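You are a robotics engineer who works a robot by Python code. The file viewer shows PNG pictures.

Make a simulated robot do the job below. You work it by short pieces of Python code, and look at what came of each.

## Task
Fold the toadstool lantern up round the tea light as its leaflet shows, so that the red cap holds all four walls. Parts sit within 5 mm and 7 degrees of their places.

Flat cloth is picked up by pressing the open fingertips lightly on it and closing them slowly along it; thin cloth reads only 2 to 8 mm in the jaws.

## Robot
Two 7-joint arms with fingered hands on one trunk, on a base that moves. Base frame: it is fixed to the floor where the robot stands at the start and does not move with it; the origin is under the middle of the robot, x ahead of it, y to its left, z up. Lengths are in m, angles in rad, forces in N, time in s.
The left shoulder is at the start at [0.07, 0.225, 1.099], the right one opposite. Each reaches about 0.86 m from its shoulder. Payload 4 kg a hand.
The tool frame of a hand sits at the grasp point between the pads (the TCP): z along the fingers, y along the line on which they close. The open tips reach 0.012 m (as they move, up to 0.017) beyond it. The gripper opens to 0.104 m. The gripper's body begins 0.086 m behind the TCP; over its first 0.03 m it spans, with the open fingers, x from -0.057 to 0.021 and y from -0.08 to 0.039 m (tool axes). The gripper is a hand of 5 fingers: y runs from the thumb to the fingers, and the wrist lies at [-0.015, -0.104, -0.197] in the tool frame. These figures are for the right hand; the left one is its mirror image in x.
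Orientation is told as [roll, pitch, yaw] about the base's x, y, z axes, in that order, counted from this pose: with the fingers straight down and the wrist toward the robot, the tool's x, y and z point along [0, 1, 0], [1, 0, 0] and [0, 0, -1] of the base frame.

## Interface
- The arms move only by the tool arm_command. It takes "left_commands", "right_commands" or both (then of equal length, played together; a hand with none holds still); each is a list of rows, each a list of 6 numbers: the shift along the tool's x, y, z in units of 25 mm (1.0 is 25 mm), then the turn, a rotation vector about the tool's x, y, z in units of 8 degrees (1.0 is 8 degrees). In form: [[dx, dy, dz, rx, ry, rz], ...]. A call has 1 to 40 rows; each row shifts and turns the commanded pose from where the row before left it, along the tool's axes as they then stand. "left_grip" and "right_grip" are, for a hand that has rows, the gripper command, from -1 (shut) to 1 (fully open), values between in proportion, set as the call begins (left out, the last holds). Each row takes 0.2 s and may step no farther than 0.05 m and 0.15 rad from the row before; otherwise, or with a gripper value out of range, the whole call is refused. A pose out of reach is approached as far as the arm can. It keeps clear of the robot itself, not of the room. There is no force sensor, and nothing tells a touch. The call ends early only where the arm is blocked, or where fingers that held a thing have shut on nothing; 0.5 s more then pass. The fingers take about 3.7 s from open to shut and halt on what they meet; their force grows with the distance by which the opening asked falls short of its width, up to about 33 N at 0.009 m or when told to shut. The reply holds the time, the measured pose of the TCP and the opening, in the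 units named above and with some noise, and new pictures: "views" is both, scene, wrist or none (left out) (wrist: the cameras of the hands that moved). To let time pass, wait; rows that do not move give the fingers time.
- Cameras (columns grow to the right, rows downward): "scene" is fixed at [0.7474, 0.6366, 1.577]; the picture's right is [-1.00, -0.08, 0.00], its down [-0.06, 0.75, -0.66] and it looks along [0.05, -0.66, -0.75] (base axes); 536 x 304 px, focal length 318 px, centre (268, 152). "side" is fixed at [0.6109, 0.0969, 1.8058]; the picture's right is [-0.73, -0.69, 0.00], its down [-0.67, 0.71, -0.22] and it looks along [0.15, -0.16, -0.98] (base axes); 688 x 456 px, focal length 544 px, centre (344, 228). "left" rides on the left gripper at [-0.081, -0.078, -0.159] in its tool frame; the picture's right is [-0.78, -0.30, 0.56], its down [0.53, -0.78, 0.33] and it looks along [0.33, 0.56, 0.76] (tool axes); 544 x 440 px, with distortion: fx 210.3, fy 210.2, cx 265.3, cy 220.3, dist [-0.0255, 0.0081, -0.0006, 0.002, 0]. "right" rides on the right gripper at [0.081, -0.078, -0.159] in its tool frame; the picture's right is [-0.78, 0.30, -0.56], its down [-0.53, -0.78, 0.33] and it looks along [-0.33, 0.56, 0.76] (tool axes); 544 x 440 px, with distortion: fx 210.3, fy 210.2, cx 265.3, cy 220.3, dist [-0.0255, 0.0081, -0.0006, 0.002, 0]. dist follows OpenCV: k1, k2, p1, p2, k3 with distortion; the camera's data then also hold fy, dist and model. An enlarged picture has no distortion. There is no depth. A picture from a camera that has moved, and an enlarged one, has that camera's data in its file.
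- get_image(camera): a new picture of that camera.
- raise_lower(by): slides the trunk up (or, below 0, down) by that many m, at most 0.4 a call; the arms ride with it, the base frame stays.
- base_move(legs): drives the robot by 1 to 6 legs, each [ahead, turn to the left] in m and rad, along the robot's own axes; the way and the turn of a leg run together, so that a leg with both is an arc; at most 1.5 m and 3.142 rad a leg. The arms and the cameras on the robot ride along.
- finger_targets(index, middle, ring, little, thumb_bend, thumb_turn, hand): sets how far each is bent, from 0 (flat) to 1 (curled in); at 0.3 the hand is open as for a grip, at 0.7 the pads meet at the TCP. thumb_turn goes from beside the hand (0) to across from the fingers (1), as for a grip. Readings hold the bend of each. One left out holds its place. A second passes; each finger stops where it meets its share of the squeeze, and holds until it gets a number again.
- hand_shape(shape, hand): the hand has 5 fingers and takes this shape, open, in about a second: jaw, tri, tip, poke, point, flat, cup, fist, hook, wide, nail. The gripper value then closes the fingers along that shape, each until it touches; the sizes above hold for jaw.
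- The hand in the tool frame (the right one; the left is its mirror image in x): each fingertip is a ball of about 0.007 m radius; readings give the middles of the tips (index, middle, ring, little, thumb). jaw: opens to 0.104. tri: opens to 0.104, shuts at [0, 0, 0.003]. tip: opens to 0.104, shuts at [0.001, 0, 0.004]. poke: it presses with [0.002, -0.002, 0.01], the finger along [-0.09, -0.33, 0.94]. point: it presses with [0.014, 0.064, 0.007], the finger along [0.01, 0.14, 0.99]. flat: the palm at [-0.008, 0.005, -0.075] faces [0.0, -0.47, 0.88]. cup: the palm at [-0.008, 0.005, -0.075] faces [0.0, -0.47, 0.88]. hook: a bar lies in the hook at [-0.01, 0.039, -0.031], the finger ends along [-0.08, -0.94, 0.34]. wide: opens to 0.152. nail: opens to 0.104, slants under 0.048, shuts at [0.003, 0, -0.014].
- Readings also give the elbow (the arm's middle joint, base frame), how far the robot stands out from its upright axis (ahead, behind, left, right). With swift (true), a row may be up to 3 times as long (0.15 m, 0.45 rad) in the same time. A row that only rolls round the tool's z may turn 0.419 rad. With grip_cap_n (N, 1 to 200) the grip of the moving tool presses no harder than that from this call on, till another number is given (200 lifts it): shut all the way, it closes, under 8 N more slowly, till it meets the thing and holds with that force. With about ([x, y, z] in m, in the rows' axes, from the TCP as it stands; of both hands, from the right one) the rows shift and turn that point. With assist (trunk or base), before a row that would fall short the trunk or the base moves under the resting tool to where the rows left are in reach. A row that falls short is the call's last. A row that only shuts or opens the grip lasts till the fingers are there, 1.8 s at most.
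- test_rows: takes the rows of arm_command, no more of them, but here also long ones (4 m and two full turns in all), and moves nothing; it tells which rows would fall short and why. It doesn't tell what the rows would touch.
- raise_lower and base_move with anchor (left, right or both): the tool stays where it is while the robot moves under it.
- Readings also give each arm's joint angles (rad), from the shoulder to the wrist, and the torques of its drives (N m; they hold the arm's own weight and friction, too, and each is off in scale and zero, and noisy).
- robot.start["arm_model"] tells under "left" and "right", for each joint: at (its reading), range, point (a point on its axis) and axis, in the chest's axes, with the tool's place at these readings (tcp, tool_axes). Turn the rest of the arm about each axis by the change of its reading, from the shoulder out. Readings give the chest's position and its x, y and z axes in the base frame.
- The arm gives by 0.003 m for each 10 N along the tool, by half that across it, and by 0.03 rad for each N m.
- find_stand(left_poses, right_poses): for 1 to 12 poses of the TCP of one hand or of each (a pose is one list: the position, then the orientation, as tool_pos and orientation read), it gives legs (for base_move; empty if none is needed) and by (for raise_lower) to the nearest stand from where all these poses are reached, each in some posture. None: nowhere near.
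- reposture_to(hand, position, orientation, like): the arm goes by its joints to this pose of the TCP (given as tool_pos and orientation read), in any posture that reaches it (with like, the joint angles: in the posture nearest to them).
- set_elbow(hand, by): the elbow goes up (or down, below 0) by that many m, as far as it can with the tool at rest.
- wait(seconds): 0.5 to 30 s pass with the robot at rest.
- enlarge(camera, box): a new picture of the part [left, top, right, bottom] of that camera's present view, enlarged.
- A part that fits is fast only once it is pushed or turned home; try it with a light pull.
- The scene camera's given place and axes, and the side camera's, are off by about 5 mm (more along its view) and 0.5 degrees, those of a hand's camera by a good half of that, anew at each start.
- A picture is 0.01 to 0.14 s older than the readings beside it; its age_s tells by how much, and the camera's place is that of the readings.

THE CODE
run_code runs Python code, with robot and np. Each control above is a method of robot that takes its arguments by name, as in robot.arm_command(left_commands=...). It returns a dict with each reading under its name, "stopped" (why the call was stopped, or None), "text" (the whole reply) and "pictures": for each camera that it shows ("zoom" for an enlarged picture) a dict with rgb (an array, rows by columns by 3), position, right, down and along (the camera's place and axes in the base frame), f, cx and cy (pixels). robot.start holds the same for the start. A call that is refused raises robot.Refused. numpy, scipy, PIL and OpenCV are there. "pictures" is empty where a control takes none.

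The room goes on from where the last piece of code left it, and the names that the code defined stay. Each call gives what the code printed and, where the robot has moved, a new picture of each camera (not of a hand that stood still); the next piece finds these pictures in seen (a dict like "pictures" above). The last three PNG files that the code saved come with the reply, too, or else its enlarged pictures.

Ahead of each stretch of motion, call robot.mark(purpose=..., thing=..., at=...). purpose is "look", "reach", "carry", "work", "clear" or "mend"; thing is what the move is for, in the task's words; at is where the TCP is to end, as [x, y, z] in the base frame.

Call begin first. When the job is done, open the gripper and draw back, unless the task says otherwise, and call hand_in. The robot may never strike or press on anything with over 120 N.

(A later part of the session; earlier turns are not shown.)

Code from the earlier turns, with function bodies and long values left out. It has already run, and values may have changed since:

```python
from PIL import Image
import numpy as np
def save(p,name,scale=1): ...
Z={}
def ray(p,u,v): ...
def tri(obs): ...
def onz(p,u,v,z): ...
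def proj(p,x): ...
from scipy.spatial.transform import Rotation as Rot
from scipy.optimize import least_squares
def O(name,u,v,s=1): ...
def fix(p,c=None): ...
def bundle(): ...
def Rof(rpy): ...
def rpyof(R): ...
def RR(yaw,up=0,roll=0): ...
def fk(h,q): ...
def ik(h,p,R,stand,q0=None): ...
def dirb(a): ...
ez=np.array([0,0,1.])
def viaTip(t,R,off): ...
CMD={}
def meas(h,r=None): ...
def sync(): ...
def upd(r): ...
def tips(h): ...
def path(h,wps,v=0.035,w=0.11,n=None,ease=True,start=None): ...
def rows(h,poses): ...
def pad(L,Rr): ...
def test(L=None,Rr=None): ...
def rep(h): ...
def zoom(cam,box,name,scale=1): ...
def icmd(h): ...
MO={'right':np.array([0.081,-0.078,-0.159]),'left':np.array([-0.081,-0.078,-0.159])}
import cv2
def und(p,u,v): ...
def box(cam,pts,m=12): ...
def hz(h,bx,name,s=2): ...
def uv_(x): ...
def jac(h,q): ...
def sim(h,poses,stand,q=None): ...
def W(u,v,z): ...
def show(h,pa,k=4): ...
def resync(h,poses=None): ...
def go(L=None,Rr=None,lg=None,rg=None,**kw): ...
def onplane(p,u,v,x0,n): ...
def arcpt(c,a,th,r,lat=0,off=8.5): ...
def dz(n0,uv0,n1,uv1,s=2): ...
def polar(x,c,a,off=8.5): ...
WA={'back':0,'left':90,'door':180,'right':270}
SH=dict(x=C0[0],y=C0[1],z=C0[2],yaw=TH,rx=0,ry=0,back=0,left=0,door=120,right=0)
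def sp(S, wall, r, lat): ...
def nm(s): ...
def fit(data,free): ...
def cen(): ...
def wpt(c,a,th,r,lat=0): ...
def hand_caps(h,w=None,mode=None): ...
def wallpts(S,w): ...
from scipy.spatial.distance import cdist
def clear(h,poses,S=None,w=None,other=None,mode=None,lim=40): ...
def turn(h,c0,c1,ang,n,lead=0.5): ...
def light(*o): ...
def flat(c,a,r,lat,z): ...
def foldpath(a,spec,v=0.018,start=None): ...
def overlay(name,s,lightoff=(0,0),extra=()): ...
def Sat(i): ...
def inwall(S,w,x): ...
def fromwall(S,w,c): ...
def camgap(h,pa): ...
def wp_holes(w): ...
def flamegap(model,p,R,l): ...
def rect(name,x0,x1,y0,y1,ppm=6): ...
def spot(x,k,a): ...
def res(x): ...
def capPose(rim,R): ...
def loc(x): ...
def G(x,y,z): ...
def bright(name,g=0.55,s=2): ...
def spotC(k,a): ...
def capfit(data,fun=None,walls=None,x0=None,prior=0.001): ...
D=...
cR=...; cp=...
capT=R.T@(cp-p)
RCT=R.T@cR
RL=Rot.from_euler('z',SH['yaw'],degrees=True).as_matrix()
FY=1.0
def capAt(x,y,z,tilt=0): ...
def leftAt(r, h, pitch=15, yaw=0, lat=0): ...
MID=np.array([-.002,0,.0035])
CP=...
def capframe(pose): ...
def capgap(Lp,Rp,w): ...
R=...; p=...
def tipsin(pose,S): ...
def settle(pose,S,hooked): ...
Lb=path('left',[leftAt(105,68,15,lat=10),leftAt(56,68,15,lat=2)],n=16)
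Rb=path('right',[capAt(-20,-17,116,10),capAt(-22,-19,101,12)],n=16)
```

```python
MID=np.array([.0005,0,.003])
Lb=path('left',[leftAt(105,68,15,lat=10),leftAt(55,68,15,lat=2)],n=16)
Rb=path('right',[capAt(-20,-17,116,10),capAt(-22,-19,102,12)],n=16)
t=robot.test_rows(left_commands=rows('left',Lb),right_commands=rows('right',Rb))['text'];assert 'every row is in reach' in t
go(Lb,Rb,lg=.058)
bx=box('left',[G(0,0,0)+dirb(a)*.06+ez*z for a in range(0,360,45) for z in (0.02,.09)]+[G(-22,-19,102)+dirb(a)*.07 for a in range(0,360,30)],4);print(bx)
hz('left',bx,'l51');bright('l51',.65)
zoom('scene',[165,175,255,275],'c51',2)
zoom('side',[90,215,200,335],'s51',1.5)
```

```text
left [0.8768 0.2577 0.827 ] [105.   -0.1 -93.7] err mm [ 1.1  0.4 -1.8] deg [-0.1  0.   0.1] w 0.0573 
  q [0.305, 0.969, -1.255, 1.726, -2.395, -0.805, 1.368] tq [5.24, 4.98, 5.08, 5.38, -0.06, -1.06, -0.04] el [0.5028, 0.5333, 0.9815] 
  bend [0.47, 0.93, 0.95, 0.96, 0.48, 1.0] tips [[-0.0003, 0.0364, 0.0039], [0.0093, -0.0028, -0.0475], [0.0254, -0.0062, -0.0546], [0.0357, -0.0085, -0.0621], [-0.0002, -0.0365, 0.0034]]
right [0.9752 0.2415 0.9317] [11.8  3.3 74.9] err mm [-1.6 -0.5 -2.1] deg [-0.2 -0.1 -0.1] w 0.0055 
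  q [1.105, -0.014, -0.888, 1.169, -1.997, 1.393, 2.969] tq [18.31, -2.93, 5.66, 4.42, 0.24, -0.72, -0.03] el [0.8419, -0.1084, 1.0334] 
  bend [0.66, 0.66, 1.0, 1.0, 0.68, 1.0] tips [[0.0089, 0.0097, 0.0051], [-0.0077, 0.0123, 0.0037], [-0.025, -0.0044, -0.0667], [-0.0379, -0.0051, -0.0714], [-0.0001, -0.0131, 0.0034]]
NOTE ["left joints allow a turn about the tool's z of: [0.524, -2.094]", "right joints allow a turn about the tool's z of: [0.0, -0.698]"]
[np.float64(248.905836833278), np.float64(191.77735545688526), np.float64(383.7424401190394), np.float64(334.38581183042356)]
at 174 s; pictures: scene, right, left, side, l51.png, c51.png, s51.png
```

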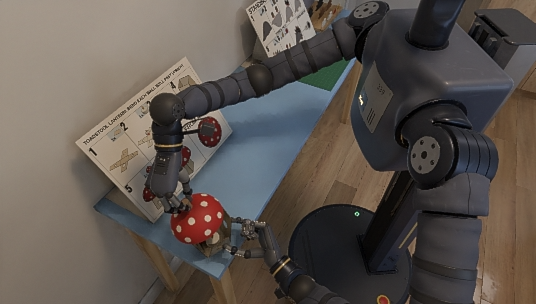

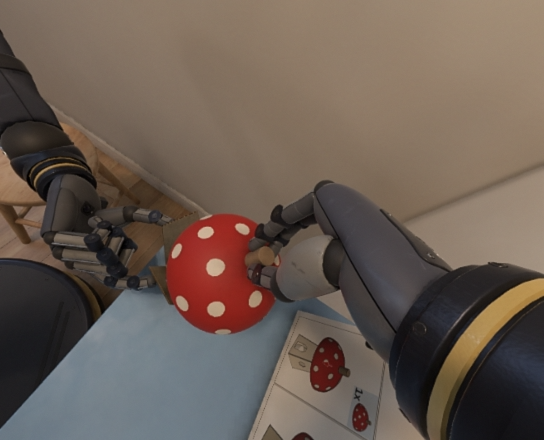

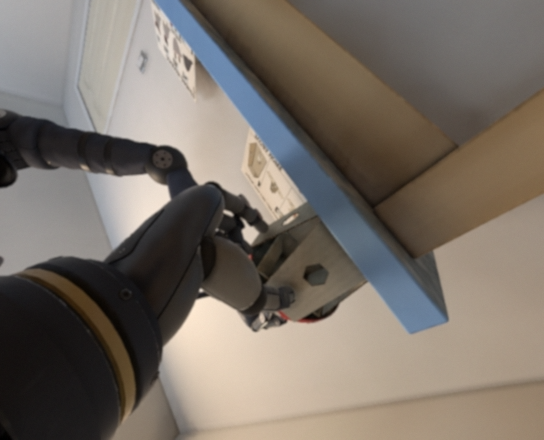

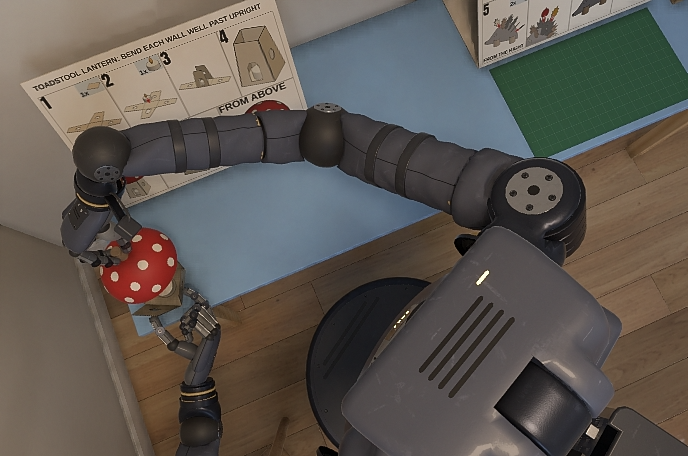

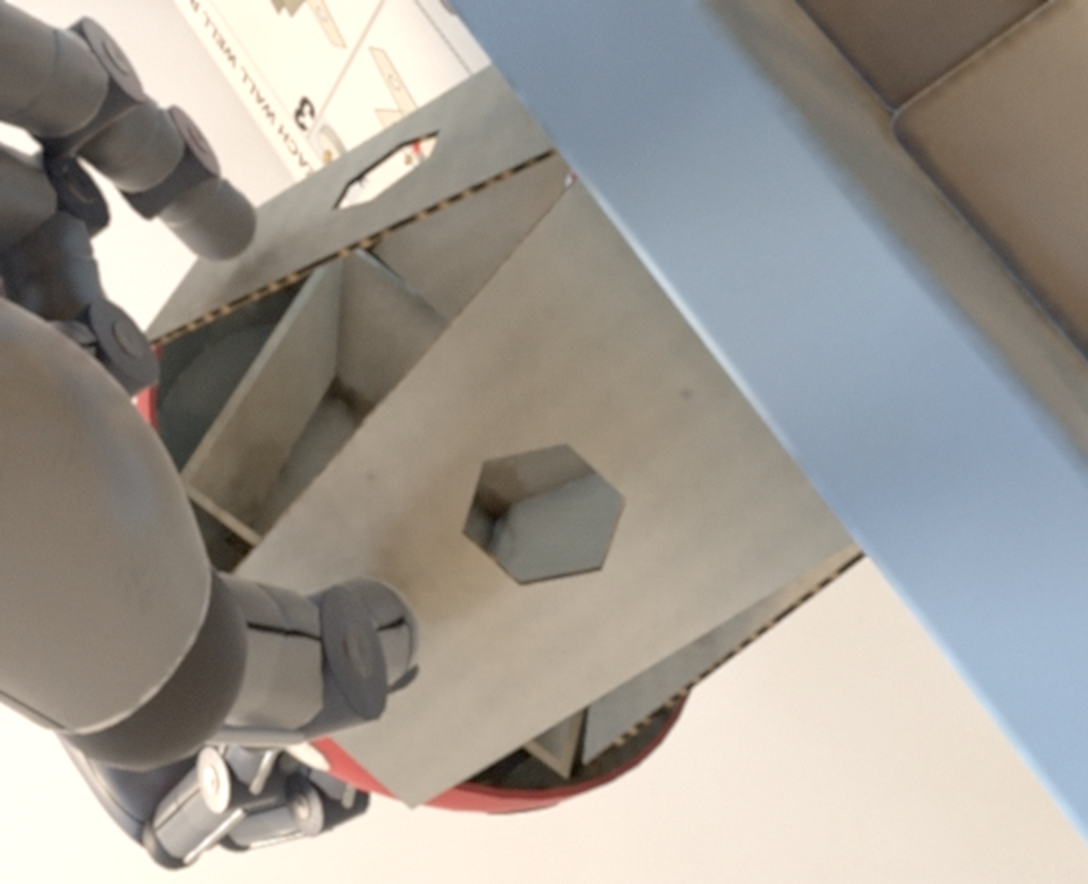

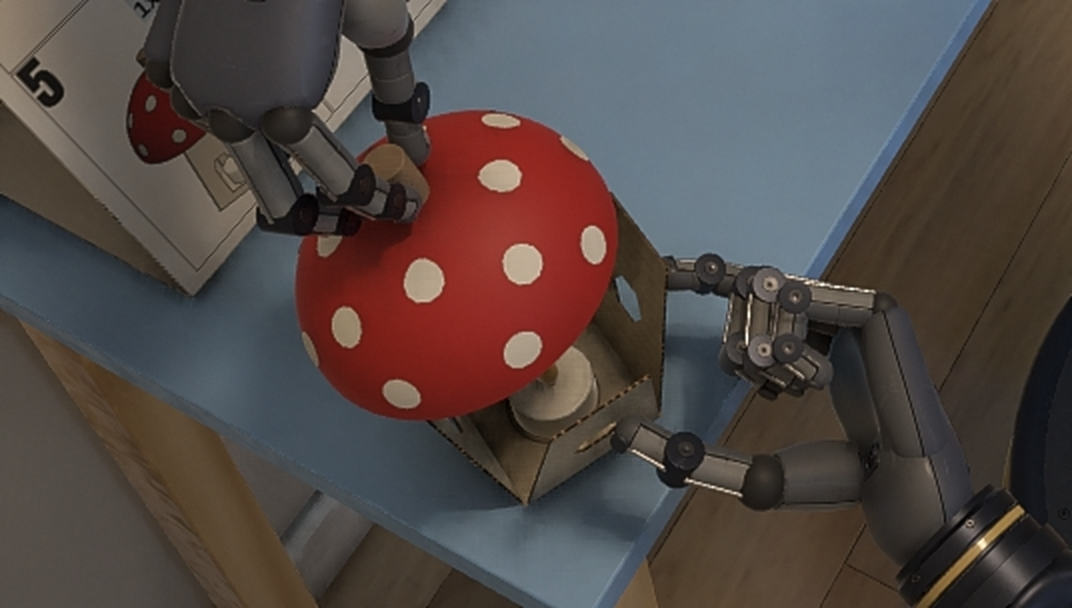

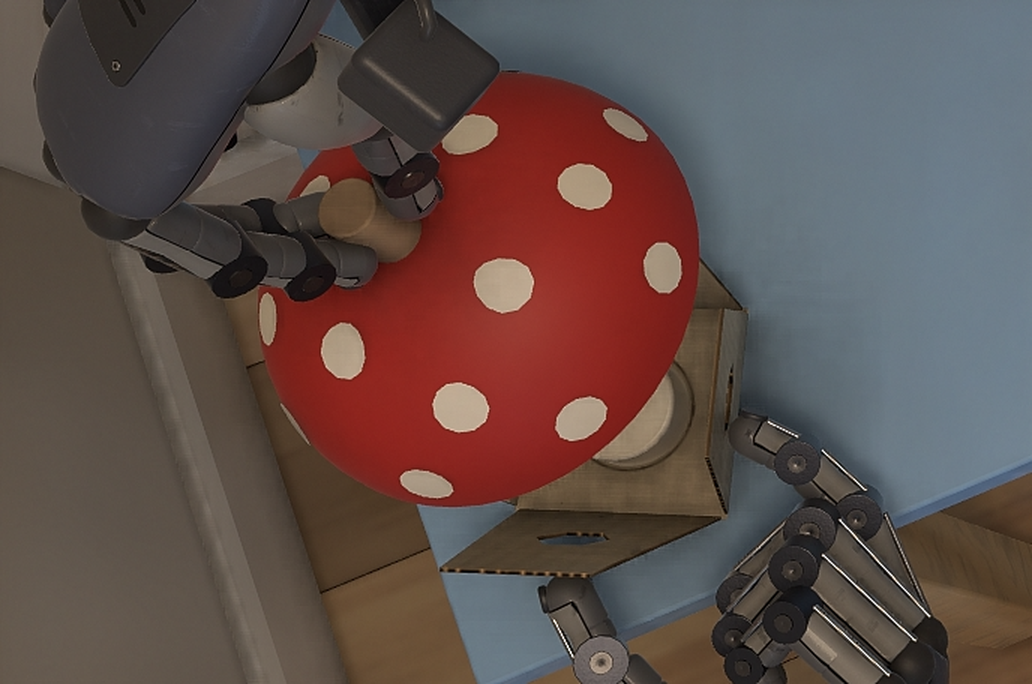

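```python
D={'c51':(2,[(0,0,500,175),(0,-90,423,280),(1,-45,523,263),(1,-135,346,326),(1,45,501,120),(2,-22.5,593,244),(2,-67.5,522,350),(2,-112.5,401,394)]),
's51':(1.5,[(0,0,504,285),(0,-90,343,350),(0,90,469,134),(1,-45,461,407),(1,45,585,186),(1,-135,267,318),(2,-22.5,581,418),(2,22.5,663,268),(2,67.5,625,125),(2,-67.5,426,484)]),
'l51':(2,[])}
cp,cR=capfit(D,{'l51':[(135,345,252),(45,186,485),(315,567,773)]},{'l51':{'backT-':(415,807),'rightT+':(585,763),'doorT-':(372,250),'leftT-':(150,342)},'c51':{'backT+':(648,377),'backT-':(552,440),'backB-':(527,503)},'s51':{'backT-':(441,571),'backT+':(590,576),'leftT-':(709,458),'leftT+':(723,310),'leftB+':(747,311),'leftB-':(727,517)}})
p,R=CMD['right'];print(capT,R.T@(cp-p),np.degrees(Rot.from_matrix(RL.T@cR@(R@RCT).T@RL).as_rotvec()))
def capov(name,s,cp,cR,off=np.zeros(3),S=None):
    S=S or SH
    q=fix(Z[name]);im=np.array(Image.open(name+'.png'));P=lambda x:tuple(int(round(a*s*16)) for a in proj(q,x+off))
    for w in WA:
        cc=[sp(S,*nm(w+k)) for k in('B-','B+','T+','T-')]
        for a,b in zip(cc,cc[1:]+cc[:1]): cv2.line(im,P(a),P(b),(0,255,0),1,cv2.LINE_AA,4)
    for hw,d in[(43.7,0),(25,23),(24,30)]:
        cc=[cp+cR@(dirb(a-1)*hw*2**.5+ez*d)/1000 for a in(45,135,225,315)]
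        for a,b in zip(cc,cc[1:]+cc[:1]): cv2.line(im,P(a),P(b),(255,255,0),1,cv2.LINE_AA,4)
    for a in range(0,360,6): cv2.line(im,P(cp+cR@dirb(a)*.0677),P(cp+cR@dirb(a+6)*.0677),(0,255,255),1,cv2.LINE_AA,4)
    Image.fromarray(im).save(name+'_o.png')
capov('l51',2,cp,cR)
print([loc(t).round(1) for t in tips('left')[[0,4]]])
```

```text
rim [-26.3 -16.   99.4] cmd [-22. -19. 102.] rot(lantern axes) [ 9.5 -7.7  1.2] funnel [44.6  0.6  3.4] offs [-0.7 -0.4 -0.2 -0.  -0.3  0.1 -0.7 -1.6  0.3] rms 0.5
[0.001  0.0053 0.0713] [-0.0014  0.0006  0.0736] [1.0118 0.8117 0.3366]
[array([13.3, 61.3, 65.7]), array([65.3, 10.2, 65.6])]
at 174 s; pictures: l51_o.png
```

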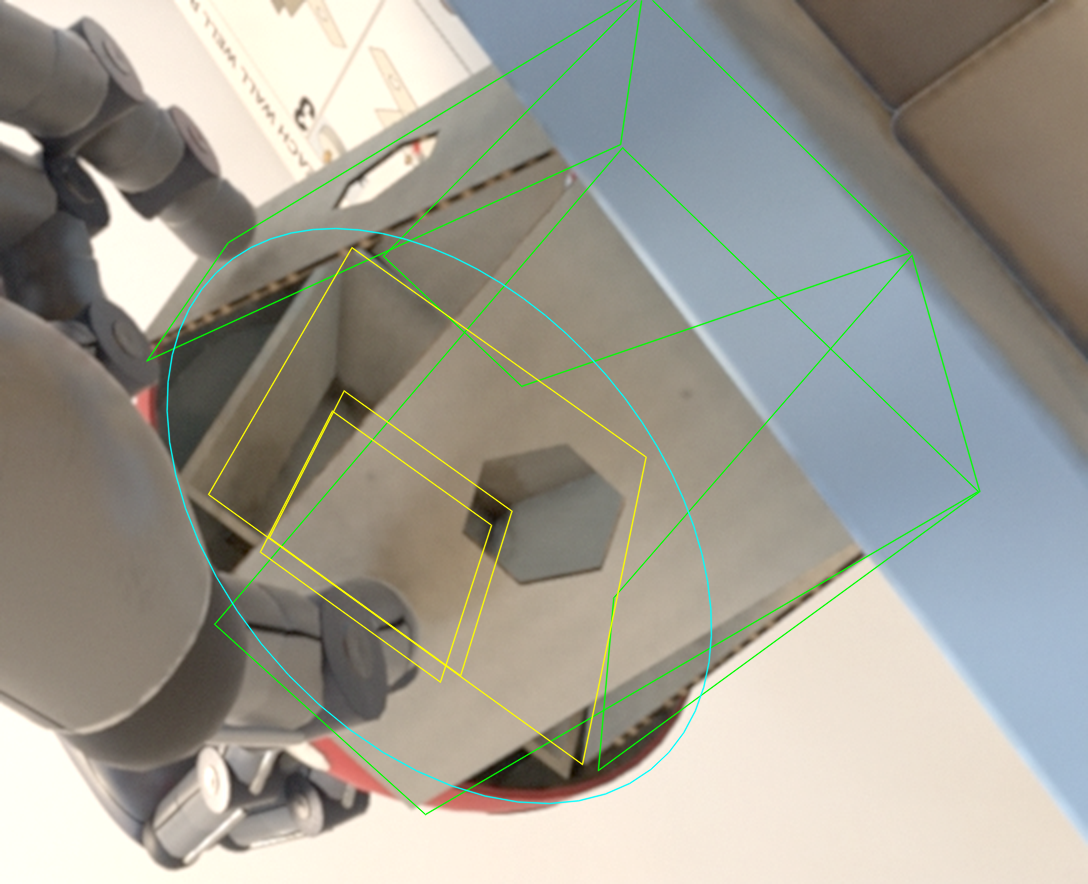

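```python
hz('right',[130,200,293,349],'r51')
hz('left',[265,210,325,290],'l51a');bright('l51a',.6)
hz('left',[295,255,360,330],'l51b');bright('l51b',.6)
```

```text
at 174 s; pictures: r51.png, l51a.png, l51b.png
```

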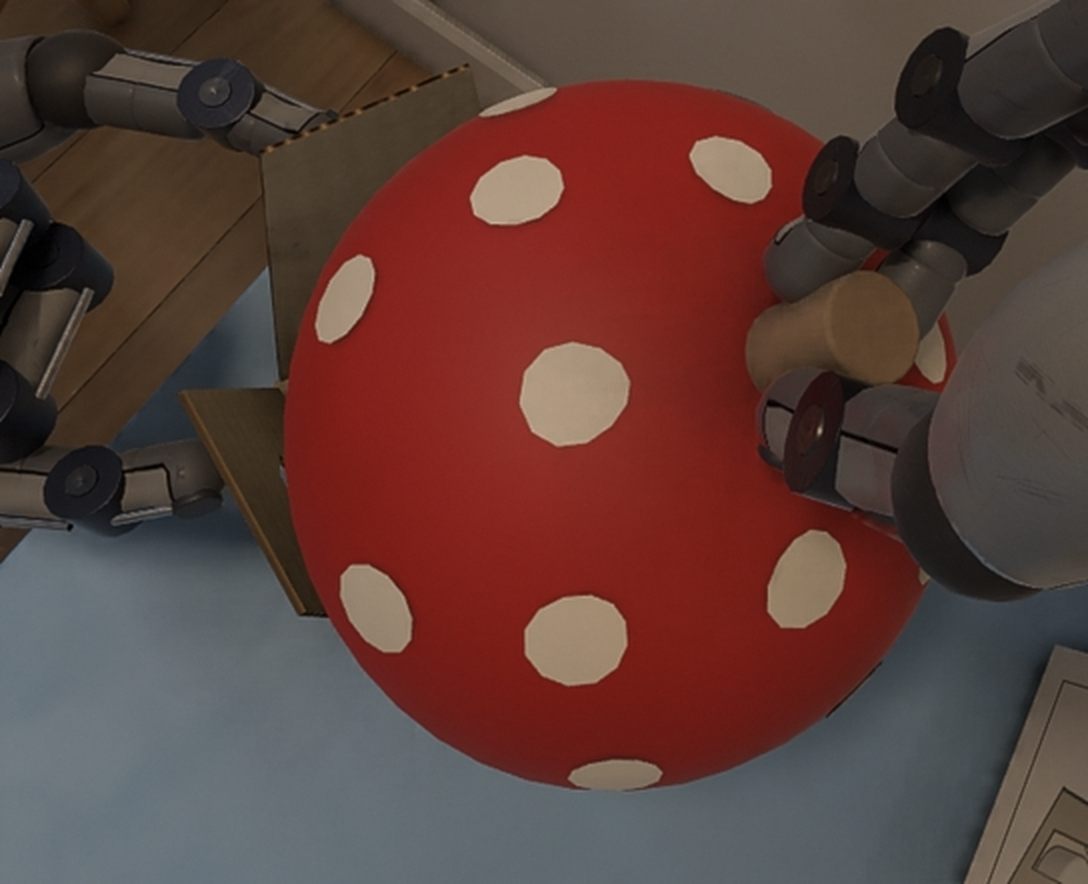

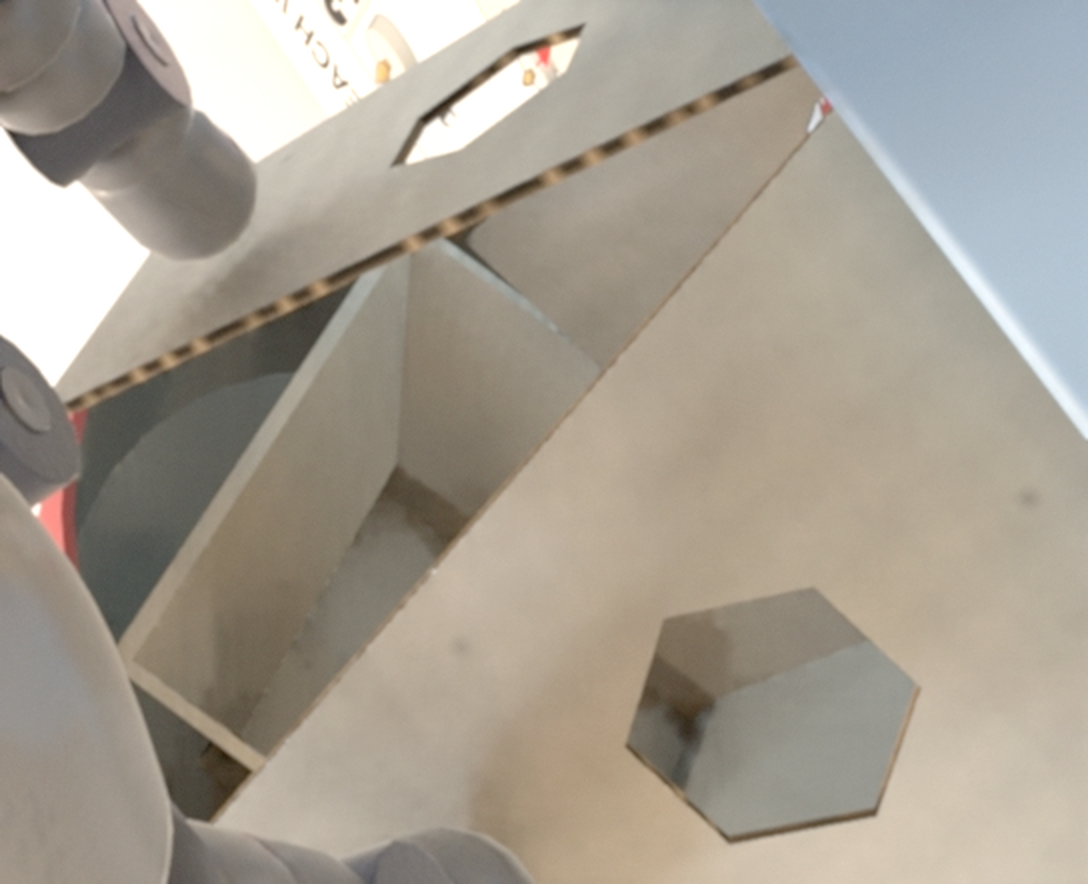

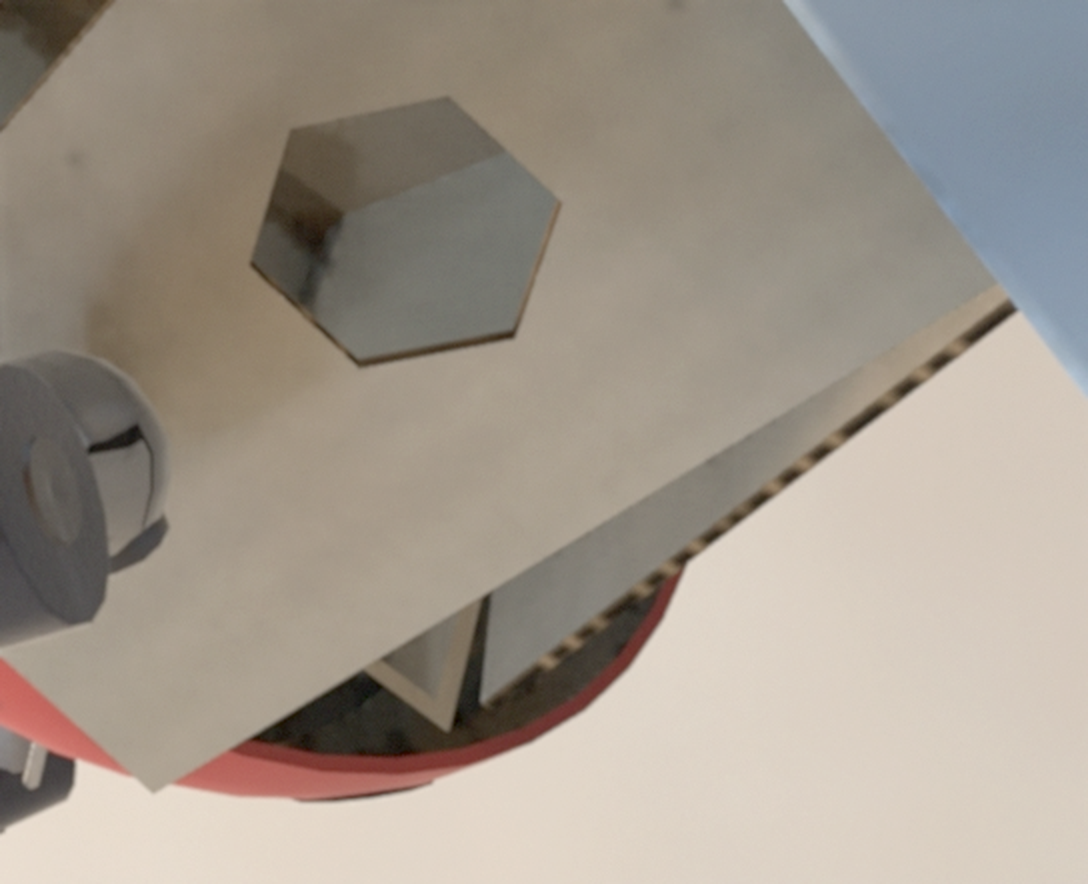

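```python
def jointfit(spots,fun,walls,free=(),hw=None,quiet=False):
    names=sorted(set(spots)|set(fun)|set(walls));cams=sorted({Z[n]['cam'] for n in names})
    p,R=CMD['right'];r0=p+R@capT;R0=R@RCT;nf=len(free)
    def res(x):
        Rc=Rot.from_rotvec(x[3:6]).as_matrix()@R0;S=dict(SH);S.update(zip(free,x[9:9+nf]));of=dict(zip(cams,x[9+nf:].reshape(-1,3)));r=[]
        for k,v in of.items(): r+=list(v/(.0015 if k in('left','right') else .0005))
        r+=[(x[6]-FUN[0])/FS,(x[7]-FUN[1])/FS,(x[8]-FUN[2])/FS]
        r+=[(S[k]-SH[k])/(.01 if k in 'xyz' else 15) for k in free]
        for n in names:
            s=1.5 if Z[n]['cam']=='side' else 2;q=fix(Z[n])
            P=[(x[:3]+Rc@spotC(k,a),(u,v)) for k,a,u,v in spots.get(n,[])]
            P+=[(x[:3]+Rc@(dirb(a+x[7])*x[6]*2**.5+ez*x[8])/1000,(u,v)) for a,u,v in fun.get(n,[])]
            P+=[(sp(S,*(nm(k) if isinstance(k,str) else k)),uv) for k,uv in walls.get(n,{}).items()]
            for X,uv in P:
                X=X+of[Z[n]['cam']];r+=list((proj(q,X)-np.array(uv)/s)*((X-q['position'])@q['along'])/q['f']/0.0004)
        return np.array(r)
    s=least_squares(res,np.r_[r0,0,0,0,FUN,[SH[k] for k in free],np.zeros(3*len(cams))],x_scale=[.001]*3+[.01]*3+[1]*3+[.001 if k in 'xyz' else 1 for k in free]+[.001]*(3*len(cams)))
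    Rc=Rot.from_rotvec(s.x[3:6]).as_matrix()@R0
    SH.update(zip(free,[float(a) for a in s.x[9:9+nf]]))
    Rl_=Rot.from_euler('z',SH['yaw'],degrees=True).as_matrix()
    print('rim',loc(s.x[:3]).round(1),'cmd',loc(r0).round(1),'rot',np.degrees(Rot.from_matrix(Rl_.T@Rc).as_rotvec()).round(1),'funnel',s.x[6:9].round(1),'offs',cams,(s.x[9+nf:]*1000).round(1),'rms',round(.4*np.sqrt(np.mean(s.fun**2)),2))
    if free: print('centre',uv_(cen()),{k:round(SH[k],1) for k in SH if k not in 'xyz'})
    return s.x[:3],Rc
FUN=[43.5,-.5,.5];FS=1.0
SP={k:v[1] for k,v in D.items() if v[1]}
SP['r51']=[(0,0,574,393),(0,-90,730,170),(0,90,806,579),(1,-45,517,190),(1,45,575,640),(2,-22.5,345,298),(2,22.5,376,608),(2,67.5,615,774),(2,-67.5,517,101)]
cp,cR=jointfit(SP,{'l51a':[(45,132,662),(135,412,226)],'l51b':[(315,436,702)]},{'l51a':{'doorT-':(466,238)},'l51b':{'backT-':(157,793),'rightT+':(482,706)},'c51':{'backT+':(648,377),'backT-':(552,440),'backB-':(527,503)},'s51':{'backT-':(441,571),'backT+':(590,576),'leftT-':(709,458),'leftT+':(723,310),'leftB+':(747,311),'leftB-':(727,517)},'r51':{'backT+':(260,152),'backT-':(469,66),'leftT-':(184,392),'leftT+':(303,614)}})
p,R=CMD['right'];print(capT,R.T@(cp-p));capT=R.T@(cp-p);RCT=R.T@cR
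print(tipsin(CMD['right'],SH))
```

```text
rim [-25.8 -15.4  99.9] cmd [-22. -19. 102.] rot [ 9.7 -8.3  1.2] funnel [43.7  0.1  0.2] offs ['left', 'right', 'scene', 'side'] [-2.3 -1.3  0.3 -0.2  0.9 -0.6 -0.4  0.  -0.3  0.1 -0.2  0.1] rms 0.25
[0.001  0.0053 0.0713] [-0.0005  0.0003  0.0733]
{'back': [(84.4, -26.5), (84.0, -18.9)], 'left': [(68.7, -19.2), (67.2, -25.6)], 'door': [(37.0, -2.1), (36.6, -9.8)], 'right': [(45.7, -7.3), (44.1, -0.8)]}
at 174 s; pictures: none, as the robot has not moved
```

```python
FY=0.7
print(tipsin(capAt(-23,-21,94.5,12.5),SH))
Rb=path('right',[capAt(-23,-21,99.5,12.5),capAt(-23,-21,94.5,12.5)],n=6)
t=robot.test_rows(right_commands=rows('right',Rb))['text'];assert 'every row is in reach' in t,t
robot.mark(purpose='carry',thing='red cap',at=[float(a) for a in Rb[-1][0]])
go(None,Rb)
def look(k):
    hz('left',[255,205,365,330],'l%d'%k);bright('l%d'%k,.6)
    hz('right',[130,200,293,349],'r%d'%k)
    zoom('side',[90,215,200,335],'s%d'%k,1.5)
look(52)
```

```text
{'back': [(82.0, -22.0), (82.0, -15.1)], 'left': [(75.5, -13.2), (74.4, -20.2)], 'door': [(38.9, 3.0), (38.9, -4.0)], 'right': [(38.7, -3.6), (37.6, 3.4)]}
right [0.9783 0.2454 0.9265] [12.1  2.6 74.5] err mm [-0.6 -1.  -1.9] deg [-0.4  0.2  0.1] w 0.0055 
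  q [1.1, -0.024, -0.888, 1.147, -2.0, 1.368, 2.962] tq [18.34, -3.09, 5.61, 4.34, 0.26, -0.77, -0.06] el [0.8385, -0.1056, 1.0285] 
  bend [0.66, 0.67, 1.0, 1.0, 0.68, 1.0] tips [[0.0089, 0.0097, 0.0051], [-0.0077, 0.0123, 0.0037], [-0.025, -0.0044, -0.0667], [-0.0379, -0.0051, -0.0714], [0.0004, -0.0124, 0.0045]]
NOTE ["right joints allow a turn about the tool's z of: [0.0, -0.698]"]
at 175 s; pictures: scene, right, side, l52.png, r52.png, s52.png
```

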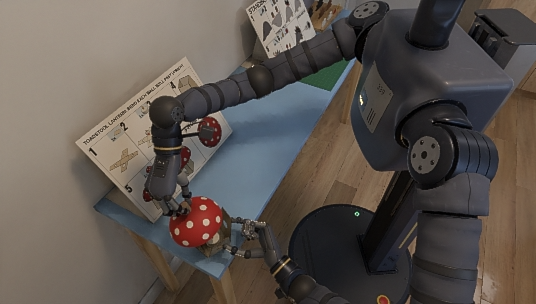

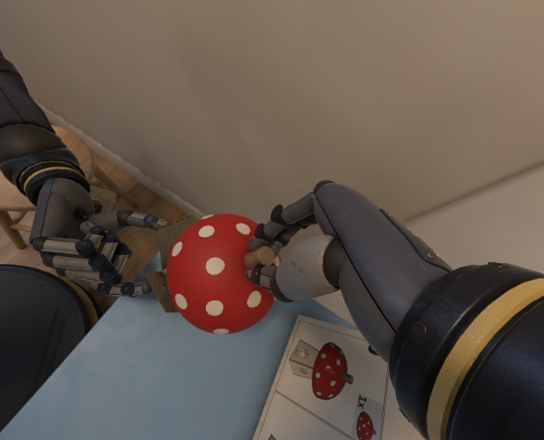

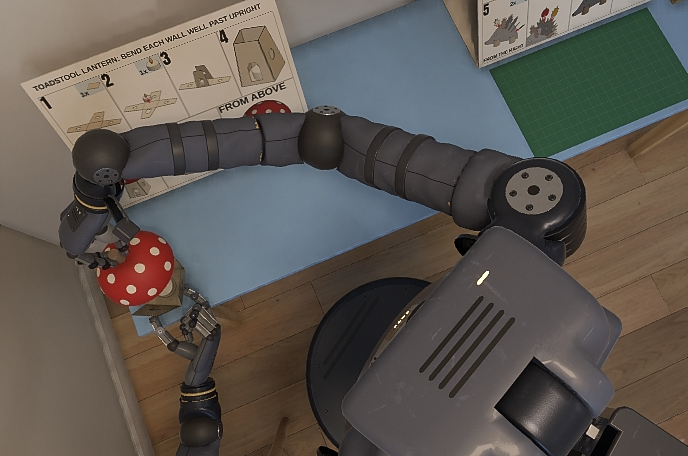

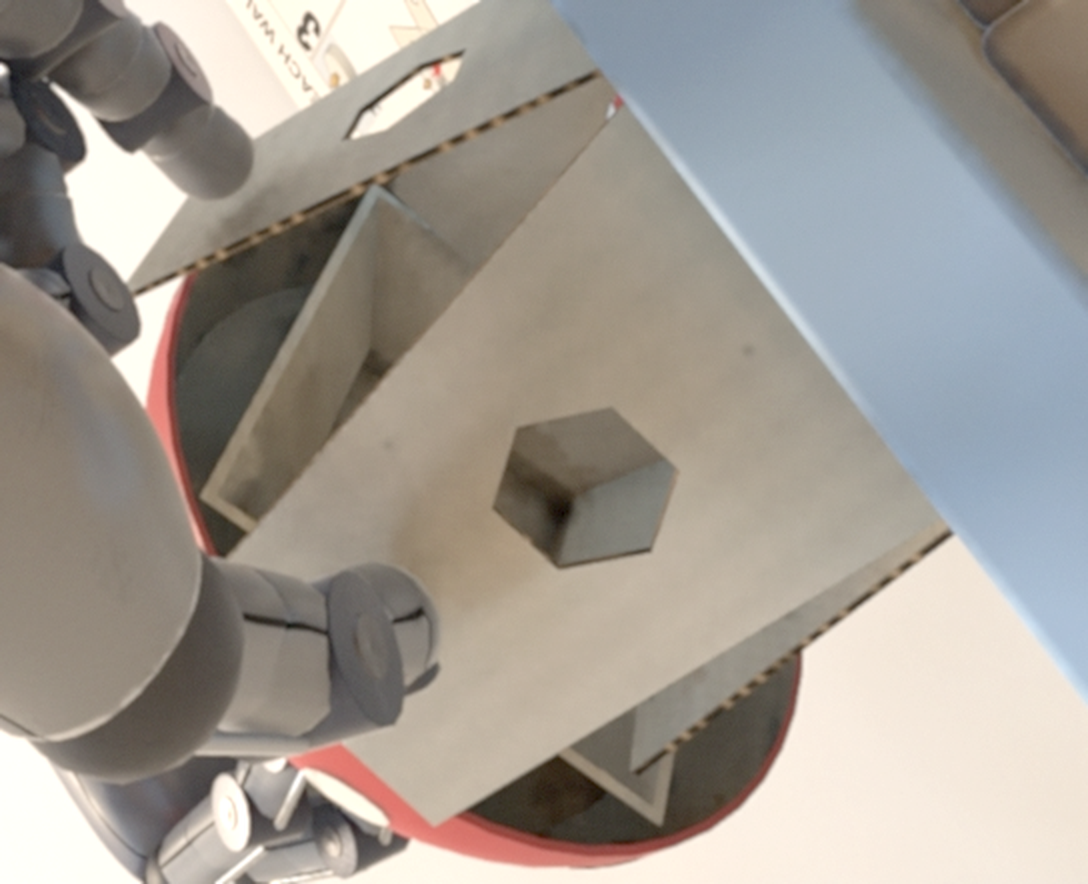

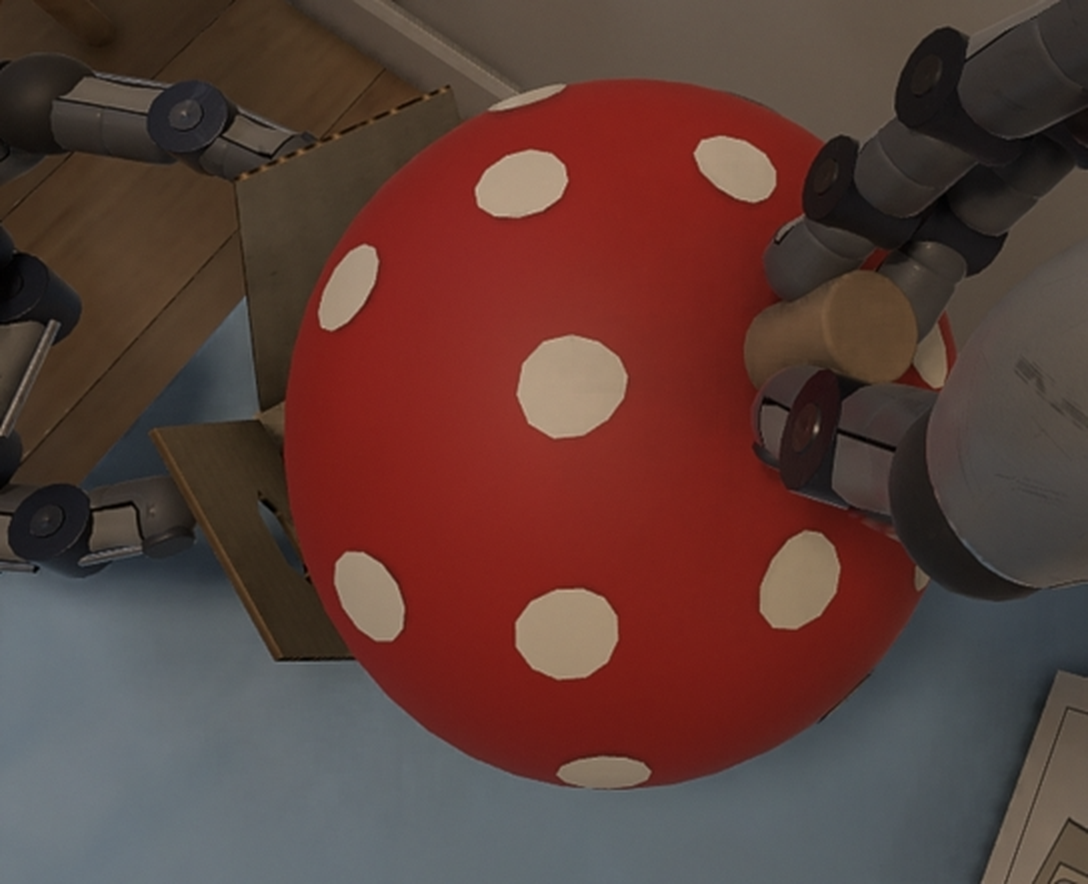

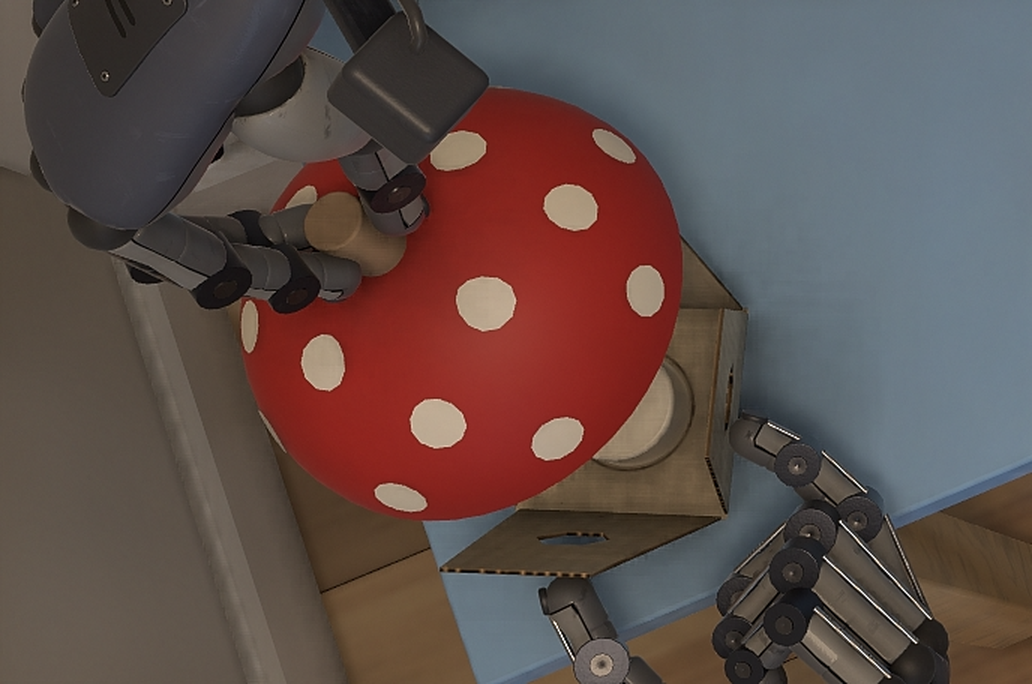

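```python
FUN=[43.7,0,.2];FS=.3
SP={'r52':[(0,0,572,386),(0,-90,735,169),(0,90,799,580),(1,-45,521,183),(1,45,567,633),(2,-22.5,349,287),(2,22.5,369,596),(2,67.5,604,772),(2,-67.5,527,97)],
's52':[(0,0,486,303),(0,-90,323,362),(0,90,458,150),(1,-45,438,423),(1,45,570,207),(1,-135,249,326),(2,-22.5,557,438),(2,22.5,645,291),(2,67.5,614,145),(2,-67.5,400,497)]}
cp,cR=jointfit(SP,{'l52':[(45,211,497),(135,379,195),(315,654,808)]},{'l52':{'doorT-':(389,183),'backT-':(435,826),'rightT+':(632,772),'leftT-':(131,290)},'s52':{'backT-':(441,571),'backT+':(590,576),'leftT-':(709,458),'leftT+':(723,310),'leftB+':(747,311),'leftB-':(727,517)},'r52':{'backT+':(234,180),'backT-':(452,88),'leftT-':(153,431),'leftT+':(276,659)}})
p,R=CMD['right'];print(capT,R.T@(cp-p));capT=R.T@(cp-p);RCT=R.T@cR
print(tipsin(CMD['right'],SH))
hz('left',[280,215,315,255],'l52a');bright('l52a',.6)
```

```text
rim [-21.5 -21.6  96.7] cmd [-23.  -21.   94.5] rot [ 9.1 -8.8 -0.9] funnel [43.8  0.1  0.3] offs ['left', 'right', 'side'] [-1.7 -1.6 -0.8 -0.9 -1.1 -2.1  0.  -0.3 -0. ] rms 0.39
[-0.0005  0.0003  0.0733] [0.0008 0.0016 0.0713]
{'back': [(79.0, -24.3), (80.2, -17.2)], 'left': [(75.7, -15.5), (75.8, -22.6)], 'door': [(40.7, 1.1), (41.9, -6.1)], 'right': [(37.2, -5.6), (37.3, 1.5)]}
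at 175 s; pictures: l52a.png
```

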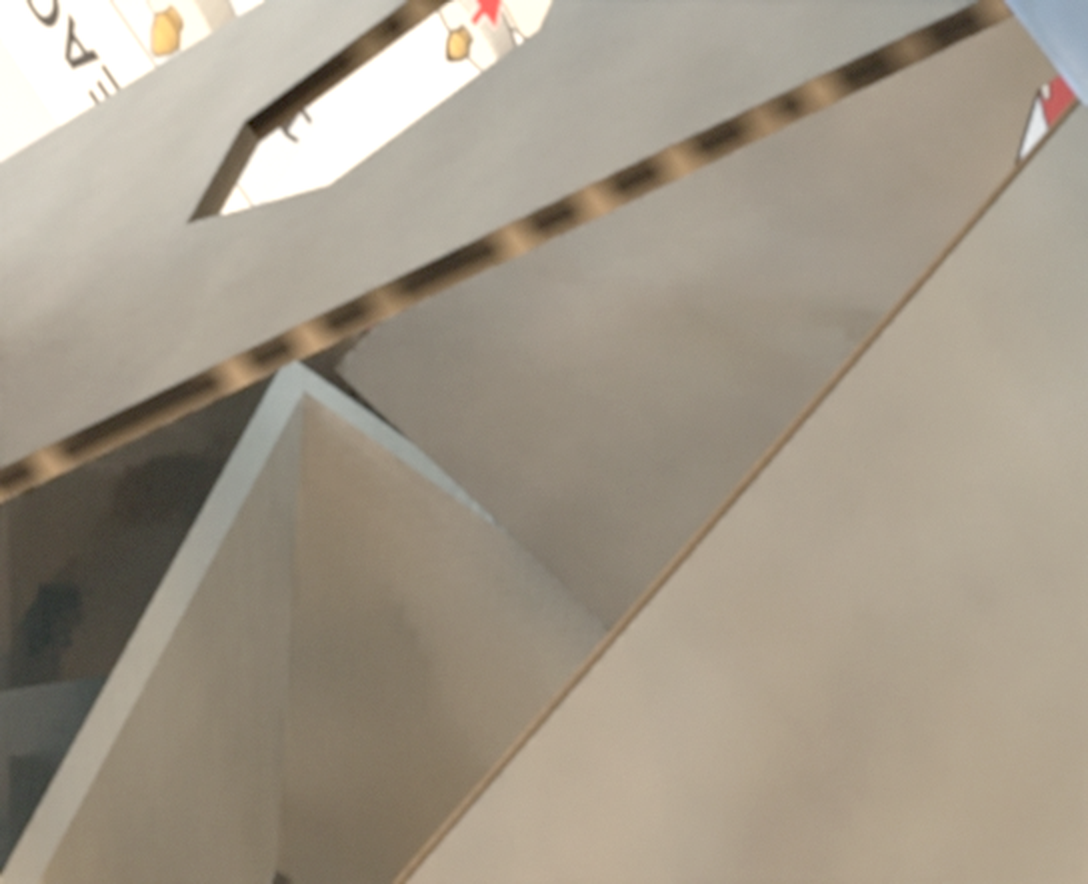

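```python
FY=0.0
SH0=dict(SH);RL=Rot.from_euler('z',SH['yaw'],degrees=True).as_matrix()
Rb=path('right',[capAt(-21,-19.5,93.3,12.5),capAt(-12,-11,94.8,12.5)],n=7)
Lb=path('left',[leftAt(45,68.5,15,lat=1)],n=7)
t=robot.test_rows(left_commands=rows('left',Lb),right_commands=rows('right',Rb))['text'];assert 'every row is in reach' in t,t
robot.mark(purpose='work',thing='four walls of the lantern, gathered under the red cap',at=[float(a) for a in capAt(-2,-2,97.5,12.5)[0]])
go(Lb,Rb,lg=.044)
look(53)
print([loc(t).round(1) for t in tips('left')[[0,4]]])
```

```text
left [0.8856 0.256  0.8278] [104.7   0.  -93.7] err mm [ 0.   0.3 -1.5] deg [0.  0.3 0. ] w 0.04 
  q [0.325, 0.953, -1.255, 1.712, -2.395, -0.791, 1.379] tq [5.7, 4.76, 4.92, 5.55, -0.16, -1.11, 0.04] el [0.5066, 0.5351, 0.9734] 
  bend [0.55, 0.96, 0.98, 0.99, 0.55, 1.0] tips [[0.0002, 0.0263, 0.0034], [0.0091, -0.0038, -0.0519], [0.0244, -0.0065, -0.06], [0.0367, -0.007, -0.0654], [0.0, -0.0269, 0.0033]]
right [0.9631 0.2462 0.9241] [11.6  1.9 75. ] err mm [-1.3 -0.3 -2.4] deg [-0.2 -0.2 -0.2] w 0.0055 
  q [1.068, -0.003, -0.899, 1.23, -2.014, 1.368, 2.998] tq [18.18, -2.78, 5.88, 4.01, 0.37, -0.66, -0.06] el [0.8374, -0.1121, 1.0224] 
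  bend [0.66, 0.67, 1.0, 1.0, 0.68, 1.0] tips [[0.0089, 0.0097, 0.0051], [-0.0077, 0.0123, 0.0037], [-0.025, -0.0044, -0.0667], [-0.0379, -0.0051, -0.0714], [0.0004, -0.0124, 0.0045]]
NOTE ["left joints allow a turn about the tool's z of: [1.571, -2.094]", "right joints allow a turn about the tool's z of: [0.0, -0.873]"]
[array([13.8, 49.1, 66.8]), array([51.5, 11.6, 66.6])]
at 177 s; pictures: scene, right, left, side, l53.png, r53.png, s53.png
```

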